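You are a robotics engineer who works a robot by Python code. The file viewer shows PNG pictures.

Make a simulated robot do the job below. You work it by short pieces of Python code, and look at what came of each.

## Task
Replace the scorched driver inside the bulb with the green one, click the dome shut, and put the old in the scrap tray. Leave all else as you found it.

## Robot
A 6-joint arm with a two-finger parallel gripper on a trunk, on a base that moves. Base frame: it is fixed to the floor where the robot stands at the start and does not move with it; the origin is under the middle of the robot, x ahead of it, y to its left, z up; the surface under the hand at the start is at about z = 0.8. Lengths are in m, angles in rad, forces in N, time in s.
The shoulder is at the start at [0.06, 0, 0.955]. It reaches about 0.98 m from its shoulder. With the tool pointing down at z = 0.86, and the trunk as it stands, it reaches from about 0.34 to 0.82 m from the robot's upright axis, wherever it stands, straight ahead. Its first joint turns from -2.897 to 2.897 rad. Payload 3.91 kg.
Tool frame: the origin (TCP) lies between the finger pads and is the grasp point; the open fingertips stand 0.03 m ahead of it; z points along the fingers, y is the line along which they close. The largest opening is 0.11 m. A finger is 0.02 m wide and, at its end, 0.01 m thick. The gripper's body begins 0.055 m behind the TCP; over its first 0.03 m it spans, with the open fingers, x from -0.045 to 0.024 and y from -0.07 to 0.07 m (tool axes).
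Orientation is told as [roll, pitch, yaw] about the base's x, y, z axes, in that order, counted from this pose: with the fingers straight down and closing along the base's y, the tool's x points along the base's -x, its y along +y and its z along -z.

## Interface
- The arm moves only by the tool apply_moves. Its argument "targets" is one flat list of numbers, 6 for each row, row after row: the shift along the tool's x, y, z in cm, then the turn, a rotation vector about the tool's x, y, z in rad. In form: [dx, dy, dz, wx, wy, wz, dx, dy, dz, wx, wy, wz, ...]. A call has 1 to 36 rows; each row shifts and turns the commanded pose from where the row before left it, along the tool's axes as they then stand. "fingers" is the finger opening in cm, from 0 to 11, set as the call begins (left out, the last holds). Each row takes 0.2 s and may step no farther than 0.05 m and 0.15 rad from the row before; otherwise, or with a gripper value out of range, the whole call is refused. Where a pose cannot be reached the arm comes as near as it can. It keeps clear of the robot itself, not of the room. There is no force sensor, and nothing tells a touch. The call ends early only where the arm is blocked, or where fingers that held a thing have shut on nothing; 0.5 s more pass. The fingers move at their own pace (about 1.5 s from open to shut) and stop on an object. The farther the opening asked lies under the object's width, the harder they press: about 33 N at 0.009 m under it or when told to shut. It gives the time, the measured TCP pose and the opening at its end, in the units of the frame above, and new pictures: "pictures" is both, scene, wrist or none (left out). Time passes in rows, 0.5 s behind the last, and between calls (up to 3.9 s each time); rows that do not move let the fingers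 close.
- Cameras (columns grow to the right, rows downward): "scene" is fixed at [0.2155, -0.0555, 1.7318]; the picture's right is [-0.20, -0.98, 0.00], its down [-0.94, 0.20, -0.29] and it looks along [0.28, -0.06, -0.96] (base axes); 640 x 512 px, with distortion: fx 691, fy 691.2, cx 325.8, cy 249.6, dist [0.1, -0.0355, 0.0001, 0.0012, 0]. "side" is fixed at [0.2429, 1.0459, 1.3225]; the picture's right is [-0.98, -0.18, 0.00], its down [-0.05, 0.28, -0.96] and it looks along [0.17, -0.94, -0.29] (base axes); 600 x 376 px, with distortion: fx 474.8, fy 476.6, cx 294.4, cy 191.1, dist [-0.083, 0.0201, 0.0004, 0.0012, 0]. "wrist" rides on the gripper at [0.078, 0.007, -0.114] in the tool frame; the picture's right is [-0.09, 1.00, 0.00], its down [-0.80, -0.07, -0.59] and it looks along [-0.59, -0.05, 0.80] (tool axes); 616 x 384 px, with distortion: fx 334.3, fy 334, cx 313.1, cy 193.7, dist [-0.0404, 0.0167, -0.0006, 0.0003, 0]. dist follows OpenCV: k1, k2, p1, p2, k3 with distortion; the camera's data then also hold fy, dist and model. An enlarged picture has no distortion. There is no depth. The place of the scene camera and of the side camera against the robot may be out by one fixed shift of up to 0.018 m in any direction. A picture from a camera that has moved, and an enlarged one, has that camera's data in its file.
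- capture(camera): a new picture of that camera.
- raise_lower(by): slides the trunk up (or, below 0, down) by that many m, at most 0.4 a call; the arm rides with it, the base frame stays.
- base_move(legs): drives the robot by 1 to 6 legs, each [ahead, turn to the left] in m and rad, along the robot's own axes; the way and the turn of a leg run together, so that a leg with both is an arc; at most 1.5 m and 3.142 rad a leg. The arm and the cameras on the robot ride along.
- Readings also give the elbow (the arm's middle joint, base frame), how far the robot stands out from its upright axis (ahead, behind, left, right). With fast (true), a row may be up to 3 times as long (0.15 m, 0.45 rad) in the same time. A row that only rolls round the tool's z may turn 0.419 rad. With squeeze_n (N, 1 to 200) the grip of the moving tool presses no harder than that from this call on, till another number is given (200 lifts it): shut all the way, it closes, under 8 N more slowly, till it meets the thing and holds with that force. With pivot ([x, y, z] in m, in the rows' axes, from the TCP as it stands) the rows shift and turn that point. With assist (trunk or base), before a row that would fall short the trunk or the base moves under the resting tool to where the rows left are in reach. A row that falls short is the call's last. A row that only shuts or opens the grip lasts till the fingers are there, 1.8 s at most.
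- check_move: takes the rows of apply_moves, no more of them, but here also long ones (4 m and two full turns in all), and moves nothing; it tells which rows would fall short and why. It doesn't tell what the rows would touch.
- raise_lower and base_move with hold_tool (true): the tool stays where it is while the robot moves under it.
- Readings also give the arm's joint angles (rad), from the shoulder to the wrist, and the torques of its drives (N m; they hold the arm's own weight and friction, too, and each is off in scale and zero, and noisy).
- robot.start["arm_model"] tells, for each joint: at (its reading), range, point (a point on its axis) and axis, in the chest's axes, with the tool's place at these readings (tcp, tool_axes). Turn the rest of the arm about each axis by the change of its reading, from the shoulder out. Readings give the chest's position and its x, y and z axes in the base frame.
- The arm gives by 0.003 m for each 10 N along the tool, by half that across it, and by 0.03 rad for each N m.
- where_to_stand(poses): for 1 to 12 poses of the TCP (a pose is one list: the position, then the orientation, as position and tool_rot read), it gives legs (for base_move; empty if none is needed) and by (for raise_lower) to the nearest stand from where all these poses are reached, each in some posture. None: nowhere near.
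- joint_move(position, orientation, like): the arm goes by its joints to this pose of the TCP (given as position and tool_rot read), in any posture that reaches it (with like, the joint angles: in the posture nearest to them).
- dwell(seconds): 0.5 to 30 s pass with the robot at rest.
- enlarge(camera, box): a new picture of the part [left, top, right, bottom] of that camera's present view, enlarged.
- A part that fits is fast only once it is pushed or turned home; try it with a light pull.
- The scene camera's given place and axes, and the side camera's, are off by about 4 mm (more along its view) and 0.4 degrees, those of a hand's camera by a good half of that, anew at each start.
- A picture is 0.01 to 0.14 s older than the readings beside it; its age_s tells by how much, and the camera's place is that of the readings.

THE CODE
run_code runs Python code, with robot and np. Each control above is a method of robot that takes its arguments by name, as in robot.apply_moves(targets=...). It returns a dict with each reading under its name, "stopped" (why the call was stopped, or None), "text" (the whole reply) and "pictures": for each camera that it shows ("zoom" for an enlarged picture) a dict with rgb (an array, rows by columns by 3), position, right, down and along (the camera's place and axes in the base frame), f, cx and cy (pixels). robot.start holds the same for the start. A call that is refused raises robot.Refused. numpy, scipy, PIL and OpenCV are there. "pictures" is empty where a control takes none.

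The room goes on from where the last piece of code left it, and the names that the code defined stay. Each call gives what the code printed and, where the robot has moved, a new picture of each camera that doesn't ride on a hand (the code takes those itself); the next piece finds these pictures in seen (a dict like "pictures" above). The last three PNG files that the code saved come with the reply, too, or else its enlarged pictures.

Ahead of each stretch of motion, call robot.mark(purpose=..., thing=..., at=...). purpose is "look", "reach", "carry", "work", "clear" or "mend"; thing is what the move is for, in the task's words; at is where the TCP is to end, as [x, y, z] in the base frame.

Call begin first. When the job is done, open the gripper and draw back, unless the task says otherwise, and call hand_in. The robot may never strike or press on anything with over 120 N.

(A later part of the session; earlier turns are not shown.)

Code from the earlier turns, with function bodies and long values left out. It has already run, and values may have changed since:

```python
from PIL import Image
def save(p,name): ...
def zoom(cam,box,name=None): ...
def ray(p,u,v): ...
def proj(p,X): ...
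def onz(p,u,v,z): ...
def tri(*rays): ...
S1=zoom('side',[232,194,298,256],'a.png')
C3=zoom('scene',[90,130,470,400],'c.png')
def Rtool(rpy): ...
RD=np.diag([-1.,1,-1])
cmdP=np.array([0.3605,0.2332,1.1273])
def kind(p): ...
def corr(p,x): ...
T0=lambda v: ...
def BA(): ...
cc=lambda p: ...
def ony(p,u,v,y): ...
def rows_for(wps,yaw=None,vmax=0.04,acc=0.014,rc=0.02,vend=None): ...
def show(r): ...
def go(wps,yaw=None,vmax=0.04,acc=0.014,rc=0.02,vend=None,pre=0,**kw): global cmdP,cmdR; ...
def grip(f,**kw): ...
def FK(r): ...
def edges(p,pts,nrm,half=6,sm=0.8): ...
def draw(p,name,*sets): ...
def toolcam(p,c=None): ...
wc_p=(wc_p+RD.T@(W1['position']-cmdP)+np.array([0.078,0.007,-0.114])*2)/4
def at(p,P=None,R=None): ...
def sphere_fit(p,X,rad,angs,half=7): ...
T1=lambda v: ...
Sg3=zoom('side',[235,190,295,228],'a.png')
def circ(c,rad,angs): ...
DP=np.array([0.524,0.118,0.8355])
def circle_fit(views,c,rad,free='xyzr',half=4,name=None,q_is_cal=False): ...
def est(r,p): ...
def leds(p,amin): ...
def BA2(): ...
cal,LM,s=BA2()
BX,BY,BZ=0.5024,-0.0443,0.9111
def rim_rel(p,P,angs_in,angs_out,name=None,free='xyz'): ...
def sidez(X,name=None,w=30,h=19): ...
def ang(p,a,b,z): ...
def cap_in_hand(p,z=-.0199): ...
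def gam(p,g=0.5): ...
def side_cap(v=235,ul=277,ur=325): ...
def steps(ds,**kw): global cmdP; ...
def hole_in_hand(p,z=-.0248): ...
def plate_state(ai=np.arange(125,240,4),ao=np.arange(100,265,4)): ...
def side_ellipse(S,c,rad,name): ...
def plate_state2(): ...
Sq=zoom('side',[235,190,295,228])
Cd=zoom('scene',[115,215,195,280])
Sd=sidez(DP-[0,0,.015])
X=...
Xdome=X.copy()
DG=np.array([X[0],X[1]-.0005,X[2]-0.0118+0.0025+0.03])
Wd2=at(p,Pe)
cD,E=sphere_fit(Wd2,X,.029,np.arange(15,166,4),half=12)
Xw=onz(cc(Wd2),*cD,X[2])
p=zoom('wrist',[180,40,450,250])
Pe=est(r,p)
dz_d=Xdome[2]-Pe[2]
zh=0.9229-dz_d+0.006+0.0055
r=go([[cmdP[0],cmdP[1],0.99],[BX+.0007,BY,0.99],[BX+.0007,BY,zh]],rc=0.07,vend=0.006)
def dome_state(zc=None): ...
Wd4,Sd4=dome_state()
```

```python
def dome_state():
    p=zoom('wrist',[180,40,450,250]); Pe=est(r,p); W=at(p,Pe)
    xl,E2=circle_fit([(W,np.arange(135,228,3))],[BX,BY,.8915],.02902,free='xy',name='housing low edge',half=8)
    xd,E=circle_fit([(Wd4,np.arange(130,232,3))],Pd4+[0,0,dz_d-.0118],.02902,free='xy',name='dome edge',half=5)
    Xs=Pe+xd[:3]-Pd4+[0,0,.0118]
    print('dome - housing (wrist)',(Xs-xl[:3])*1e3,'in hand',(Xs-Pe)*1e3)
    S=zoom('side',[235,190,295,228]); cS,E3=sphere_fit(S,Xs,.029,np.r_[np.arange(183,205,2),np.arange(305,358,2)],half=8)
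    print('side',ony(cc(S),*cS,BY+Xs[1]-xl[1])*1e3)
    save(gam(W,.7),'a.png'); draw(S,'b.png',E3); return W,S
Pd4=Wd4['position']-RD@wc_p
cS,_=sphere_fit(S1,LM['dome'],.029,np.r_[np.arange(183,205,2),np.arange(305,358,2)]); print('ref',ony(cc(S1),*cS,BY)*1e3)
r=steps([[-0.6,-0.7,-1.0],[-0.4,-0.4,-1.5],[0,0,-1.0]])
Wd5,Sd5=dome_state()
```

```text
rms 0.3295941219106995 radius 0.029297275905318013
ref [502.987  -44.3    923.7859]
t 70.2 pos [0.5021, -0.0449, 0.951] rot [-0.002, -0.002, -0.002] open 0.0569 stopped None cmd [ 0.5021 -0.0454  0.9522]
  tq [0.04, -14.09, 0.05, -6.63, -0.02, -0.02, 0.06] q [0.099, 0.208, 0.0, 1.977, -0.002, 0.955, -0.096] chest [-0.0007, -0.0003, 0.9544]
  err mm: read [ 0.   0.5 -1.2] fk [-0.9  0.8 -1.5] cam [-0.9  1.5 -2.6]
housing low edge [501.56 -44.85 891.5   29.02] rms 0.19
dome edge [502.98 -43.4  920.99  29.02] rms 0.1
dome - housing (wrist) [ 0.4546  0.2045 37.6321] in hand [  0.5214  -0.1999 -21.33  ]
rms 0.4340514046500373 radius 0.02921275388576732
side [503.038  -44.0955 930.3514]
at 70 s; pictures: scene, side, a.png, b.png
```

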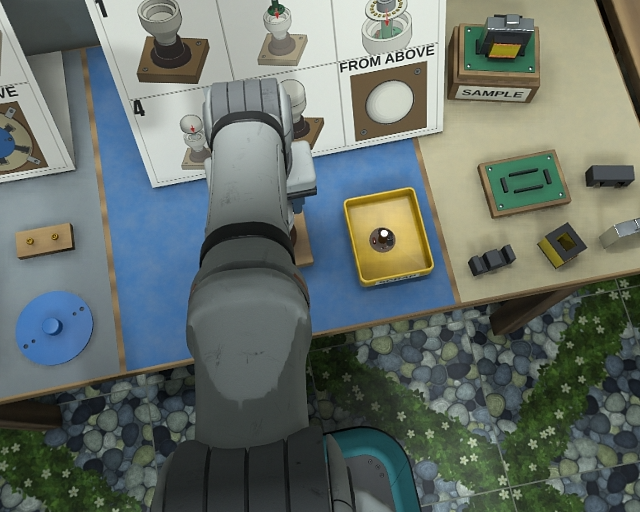

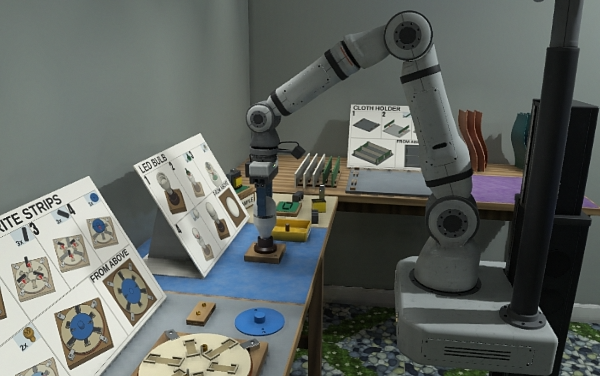

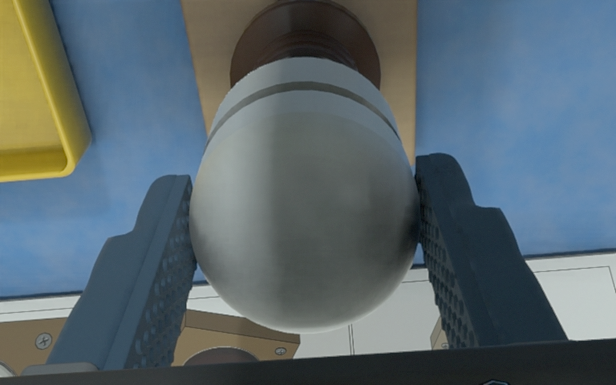

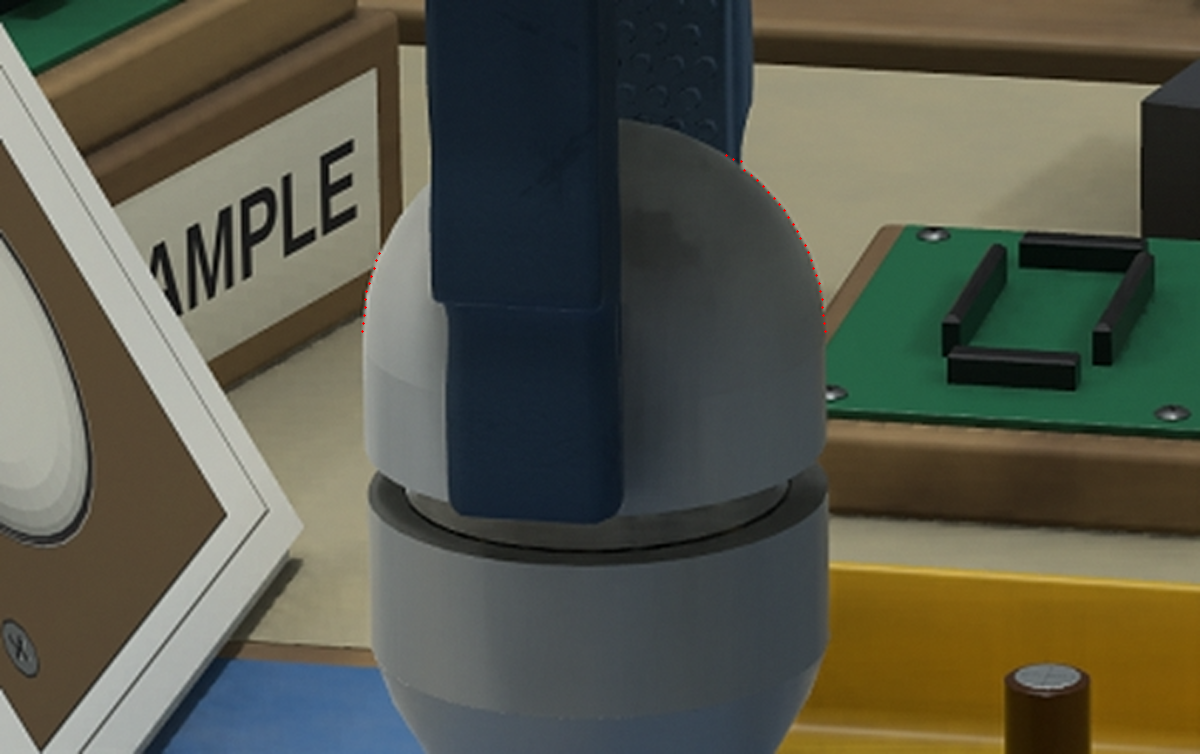

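```python
robot.mark(purpose='work',thing='dome',at=[0.5021,BY,0.9443])
z_seat_cmd=cmdP[2]-0.0066
r=steps([[0,-0.1,-1.2],[0,0,-2],[0,0,-2.5],[0,0,-2.5],[0,0,-2.5],[0,0,-2],[0,0,-1.3]])
Wd6,Sd6=dome_state()
```

```text
t 71.7 pos [0.5013, -0.0438, 0.9448] rot [-0.002, -0.006, -0.002] open 0.0569 stopped None cmd [ 0.5021 -0.0455  0.9382]
  tq [0.27, -5.77, -0.55, -1.73, -0.04, -0.4, 0.0] q [0.099, 0.218, 0.0, 1.986, -0.002, 0.934, -0.098] chest [-0.0016, 0.0002, 0.9552]
  err mm: read [-0.8  1.7  6.6] fk [-1.1  1.3  6.6] cam [-0.9  1.4  4.9]
housing low edge [501.35 -44.15 891.5   29.02] rms 0.25
dome edge [502.98 -43.4  920.99  29.02] rms 0.1
dome - housing (wrist) [ 0.3438 -0.0827 31.4378] in hand [  0.5214  -0.1999 -21.33  ]
rms 0.48833139052806807 radius 0.029210037495604742
side [502.958  -44.3827 923.7577]
at 72 s; pictures: scene, side, a.png, b.png
```

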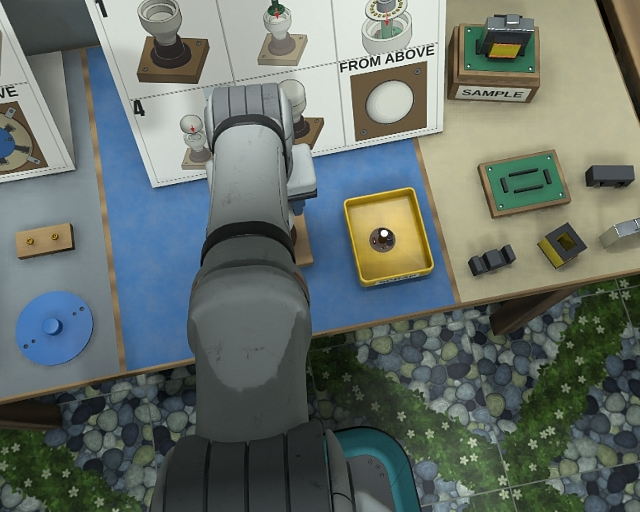

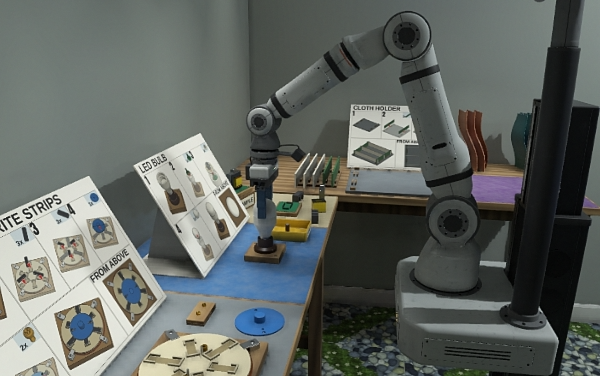

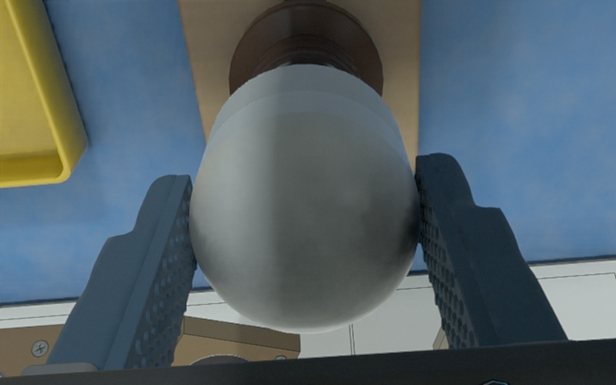

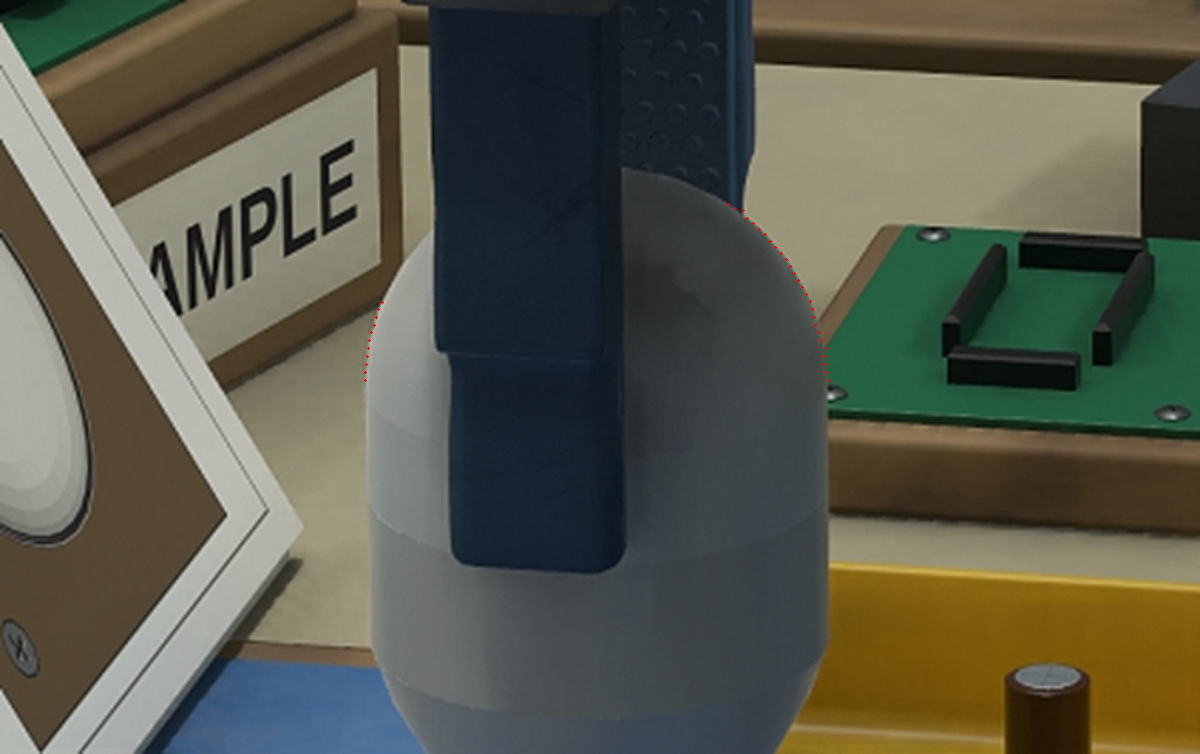

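```python
robot.mark(purpose='work',thing='dome',at=[0.5021,BY,0.946])
r=steps([[0,0,2.5],[0,0,3.5],[0,0,2.2],[0,0,1.0]])
Wd7,Sd7=dome_state()
```

```text
t 72.8 pos [0.5014, -0.0438, 0.9448] rot [-0.002, -0.002, -0.002] open 0.0569 stopped None cmd [ 0.5021 -0.0455  0.9474]
  tq [0.15, -16.38, -0.49, -9.47, -0.21, -0.46, 0.05] q [0.101, 0.216, 0.0, 1.986, -0.002, 0.937, -0.098] chest [0.0008, -0.0001, 0.9548]
  err mm: read [-0.7  1.7 -2.6] fk [ 0.6  0.2 -2.7] cam [-0.2  2.6 -4.3]
housing low edge [502.22 -44.12 891.5   29.02] rms 0.2
dome edge [502.98 -43.4  920.99  29.02] rms 0.1
dome - housing (wrist) [ 0.3094 -0.0864 31.4175] in hand [  0.5214  -0.1999 -21.33  ]
rms 0.5364933695390404 radius 0.029205355171411644
side [502.99   -44.3864 923.8006]
at 73 s; pictures: scene, side, a.png, b.png
```

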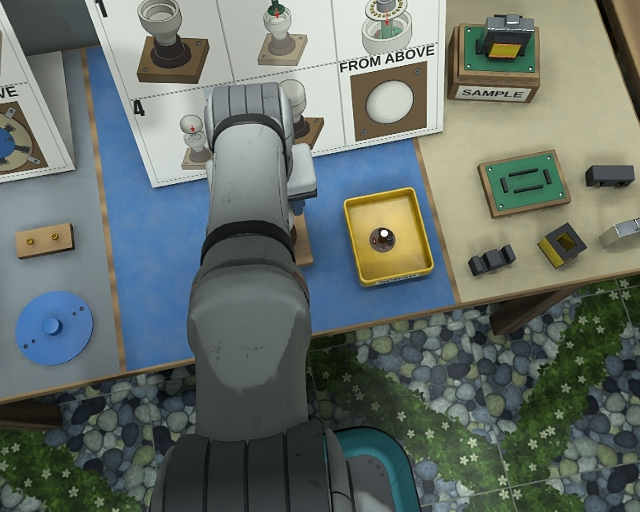

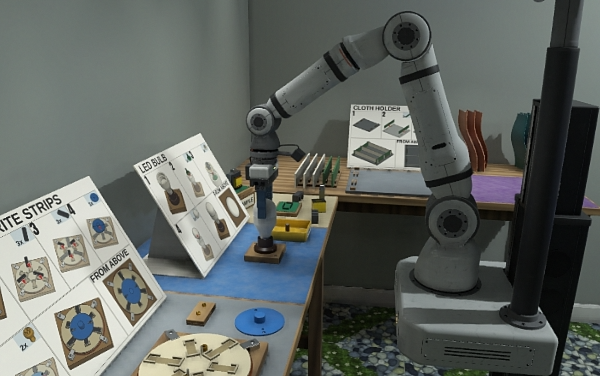

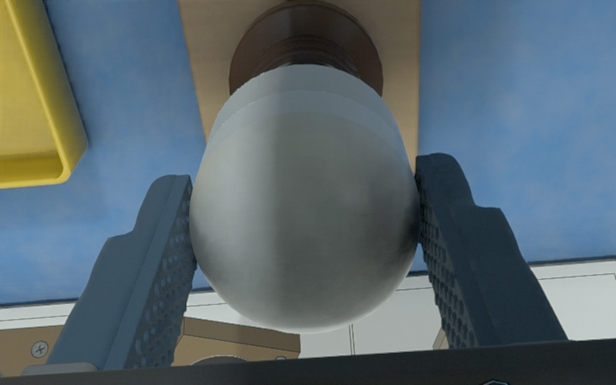

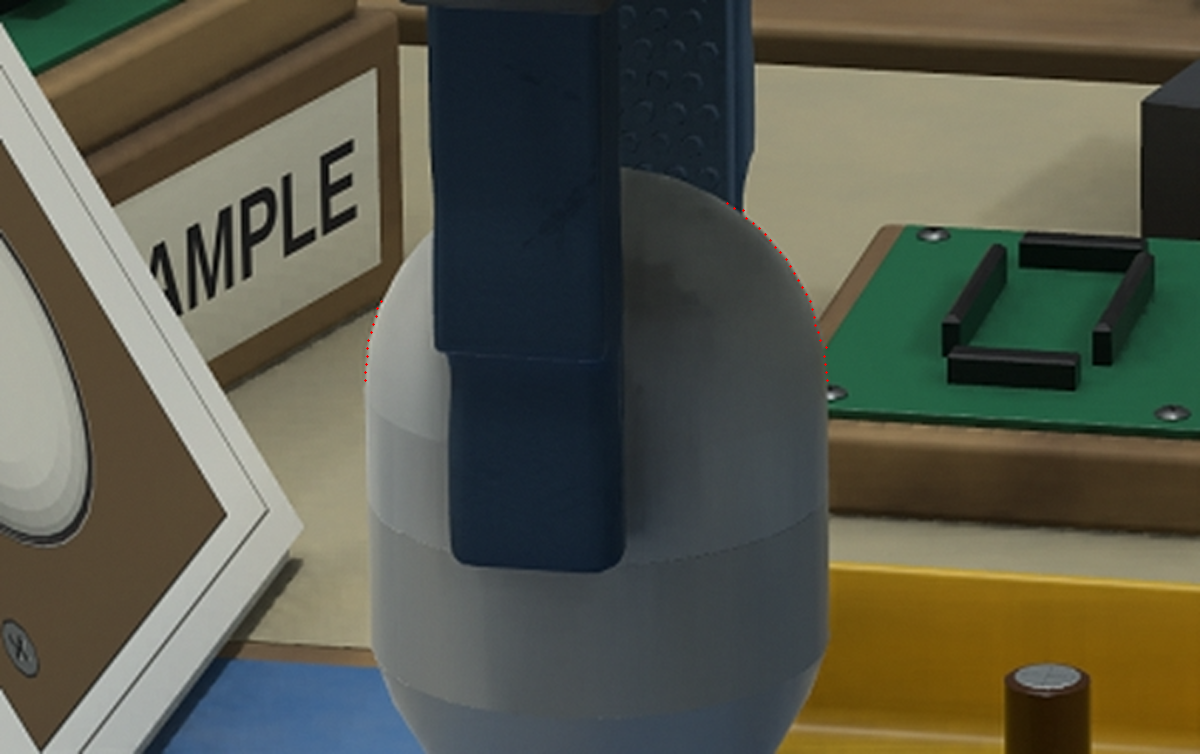

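```python
END=[0.44,0.10,1.07]
robot.mark(purpose='clear',thing='dome',at=END)
r=go([[cmdP[0],cmdP[1],1.05],END],pre=1,fingers=9.0,rc=0.05)
Sf=zoom('side',[232,194,298,256]); Image.fromarray(np.vstack([S1['rgb'],Sf['rgb']])).save('a.png')
for nm,p_ in (('start',S1),('end',Sf)):
    cS,_=sphere_fit(p_,LM['dome'],.029,np.arange(185,356,3)); print(nm,ony(cc(p_),*cS,BY)*1e3)
Cf=zoom('scene',[90,130,470,400]); Image.fromarray(np.hstack([C3['rgb'],Cf['rgb']])).save('b.png')
```

```text
t 75.9 pos [0.4397, 0.1, 1.07] rot [-0.002, -0.002, -0.002] open 0.09 stopped None cmd [0.44 0.1  1.07]
  tq [0.38, -9.38, -0.28, -7.87, 0.02, 0.04, -0.01] q [-0.258, -0.023, 0.0, 1.913, -0.003, 1.25, 0.262] chest [0.0009, -0.0002, 0.9549]
rms 0.4463351657008232 radius 0.02960411290363697
start [502.9546 -44.3    923.045 ]
rms 0.33864157540309087 radius 0.029559994509683666
end [502.9907 -44.3    923.0773]
at 76 s; pictures: scene, side, a.png, b.png
```

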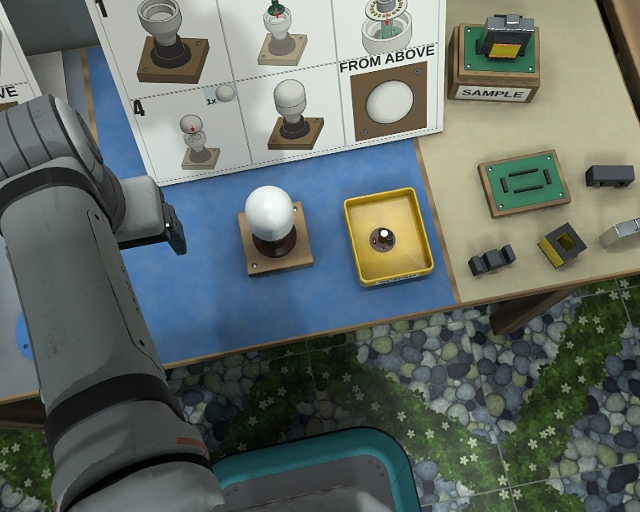

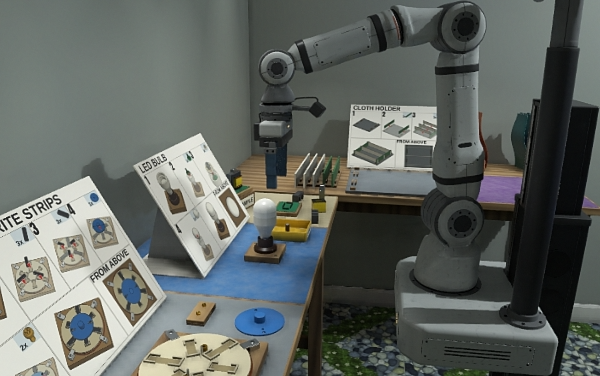

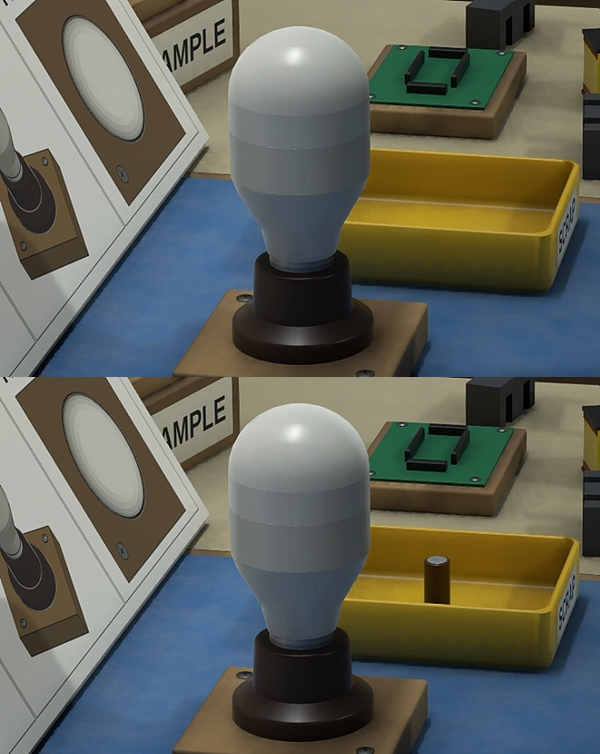

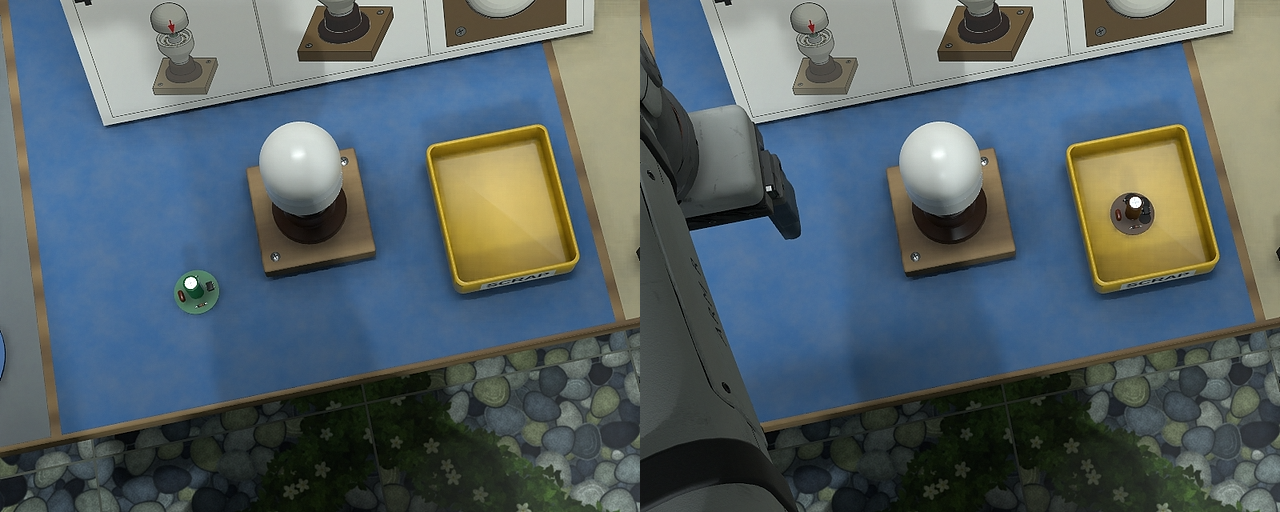

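Request:
hand_in()

```text
Handed in.
```

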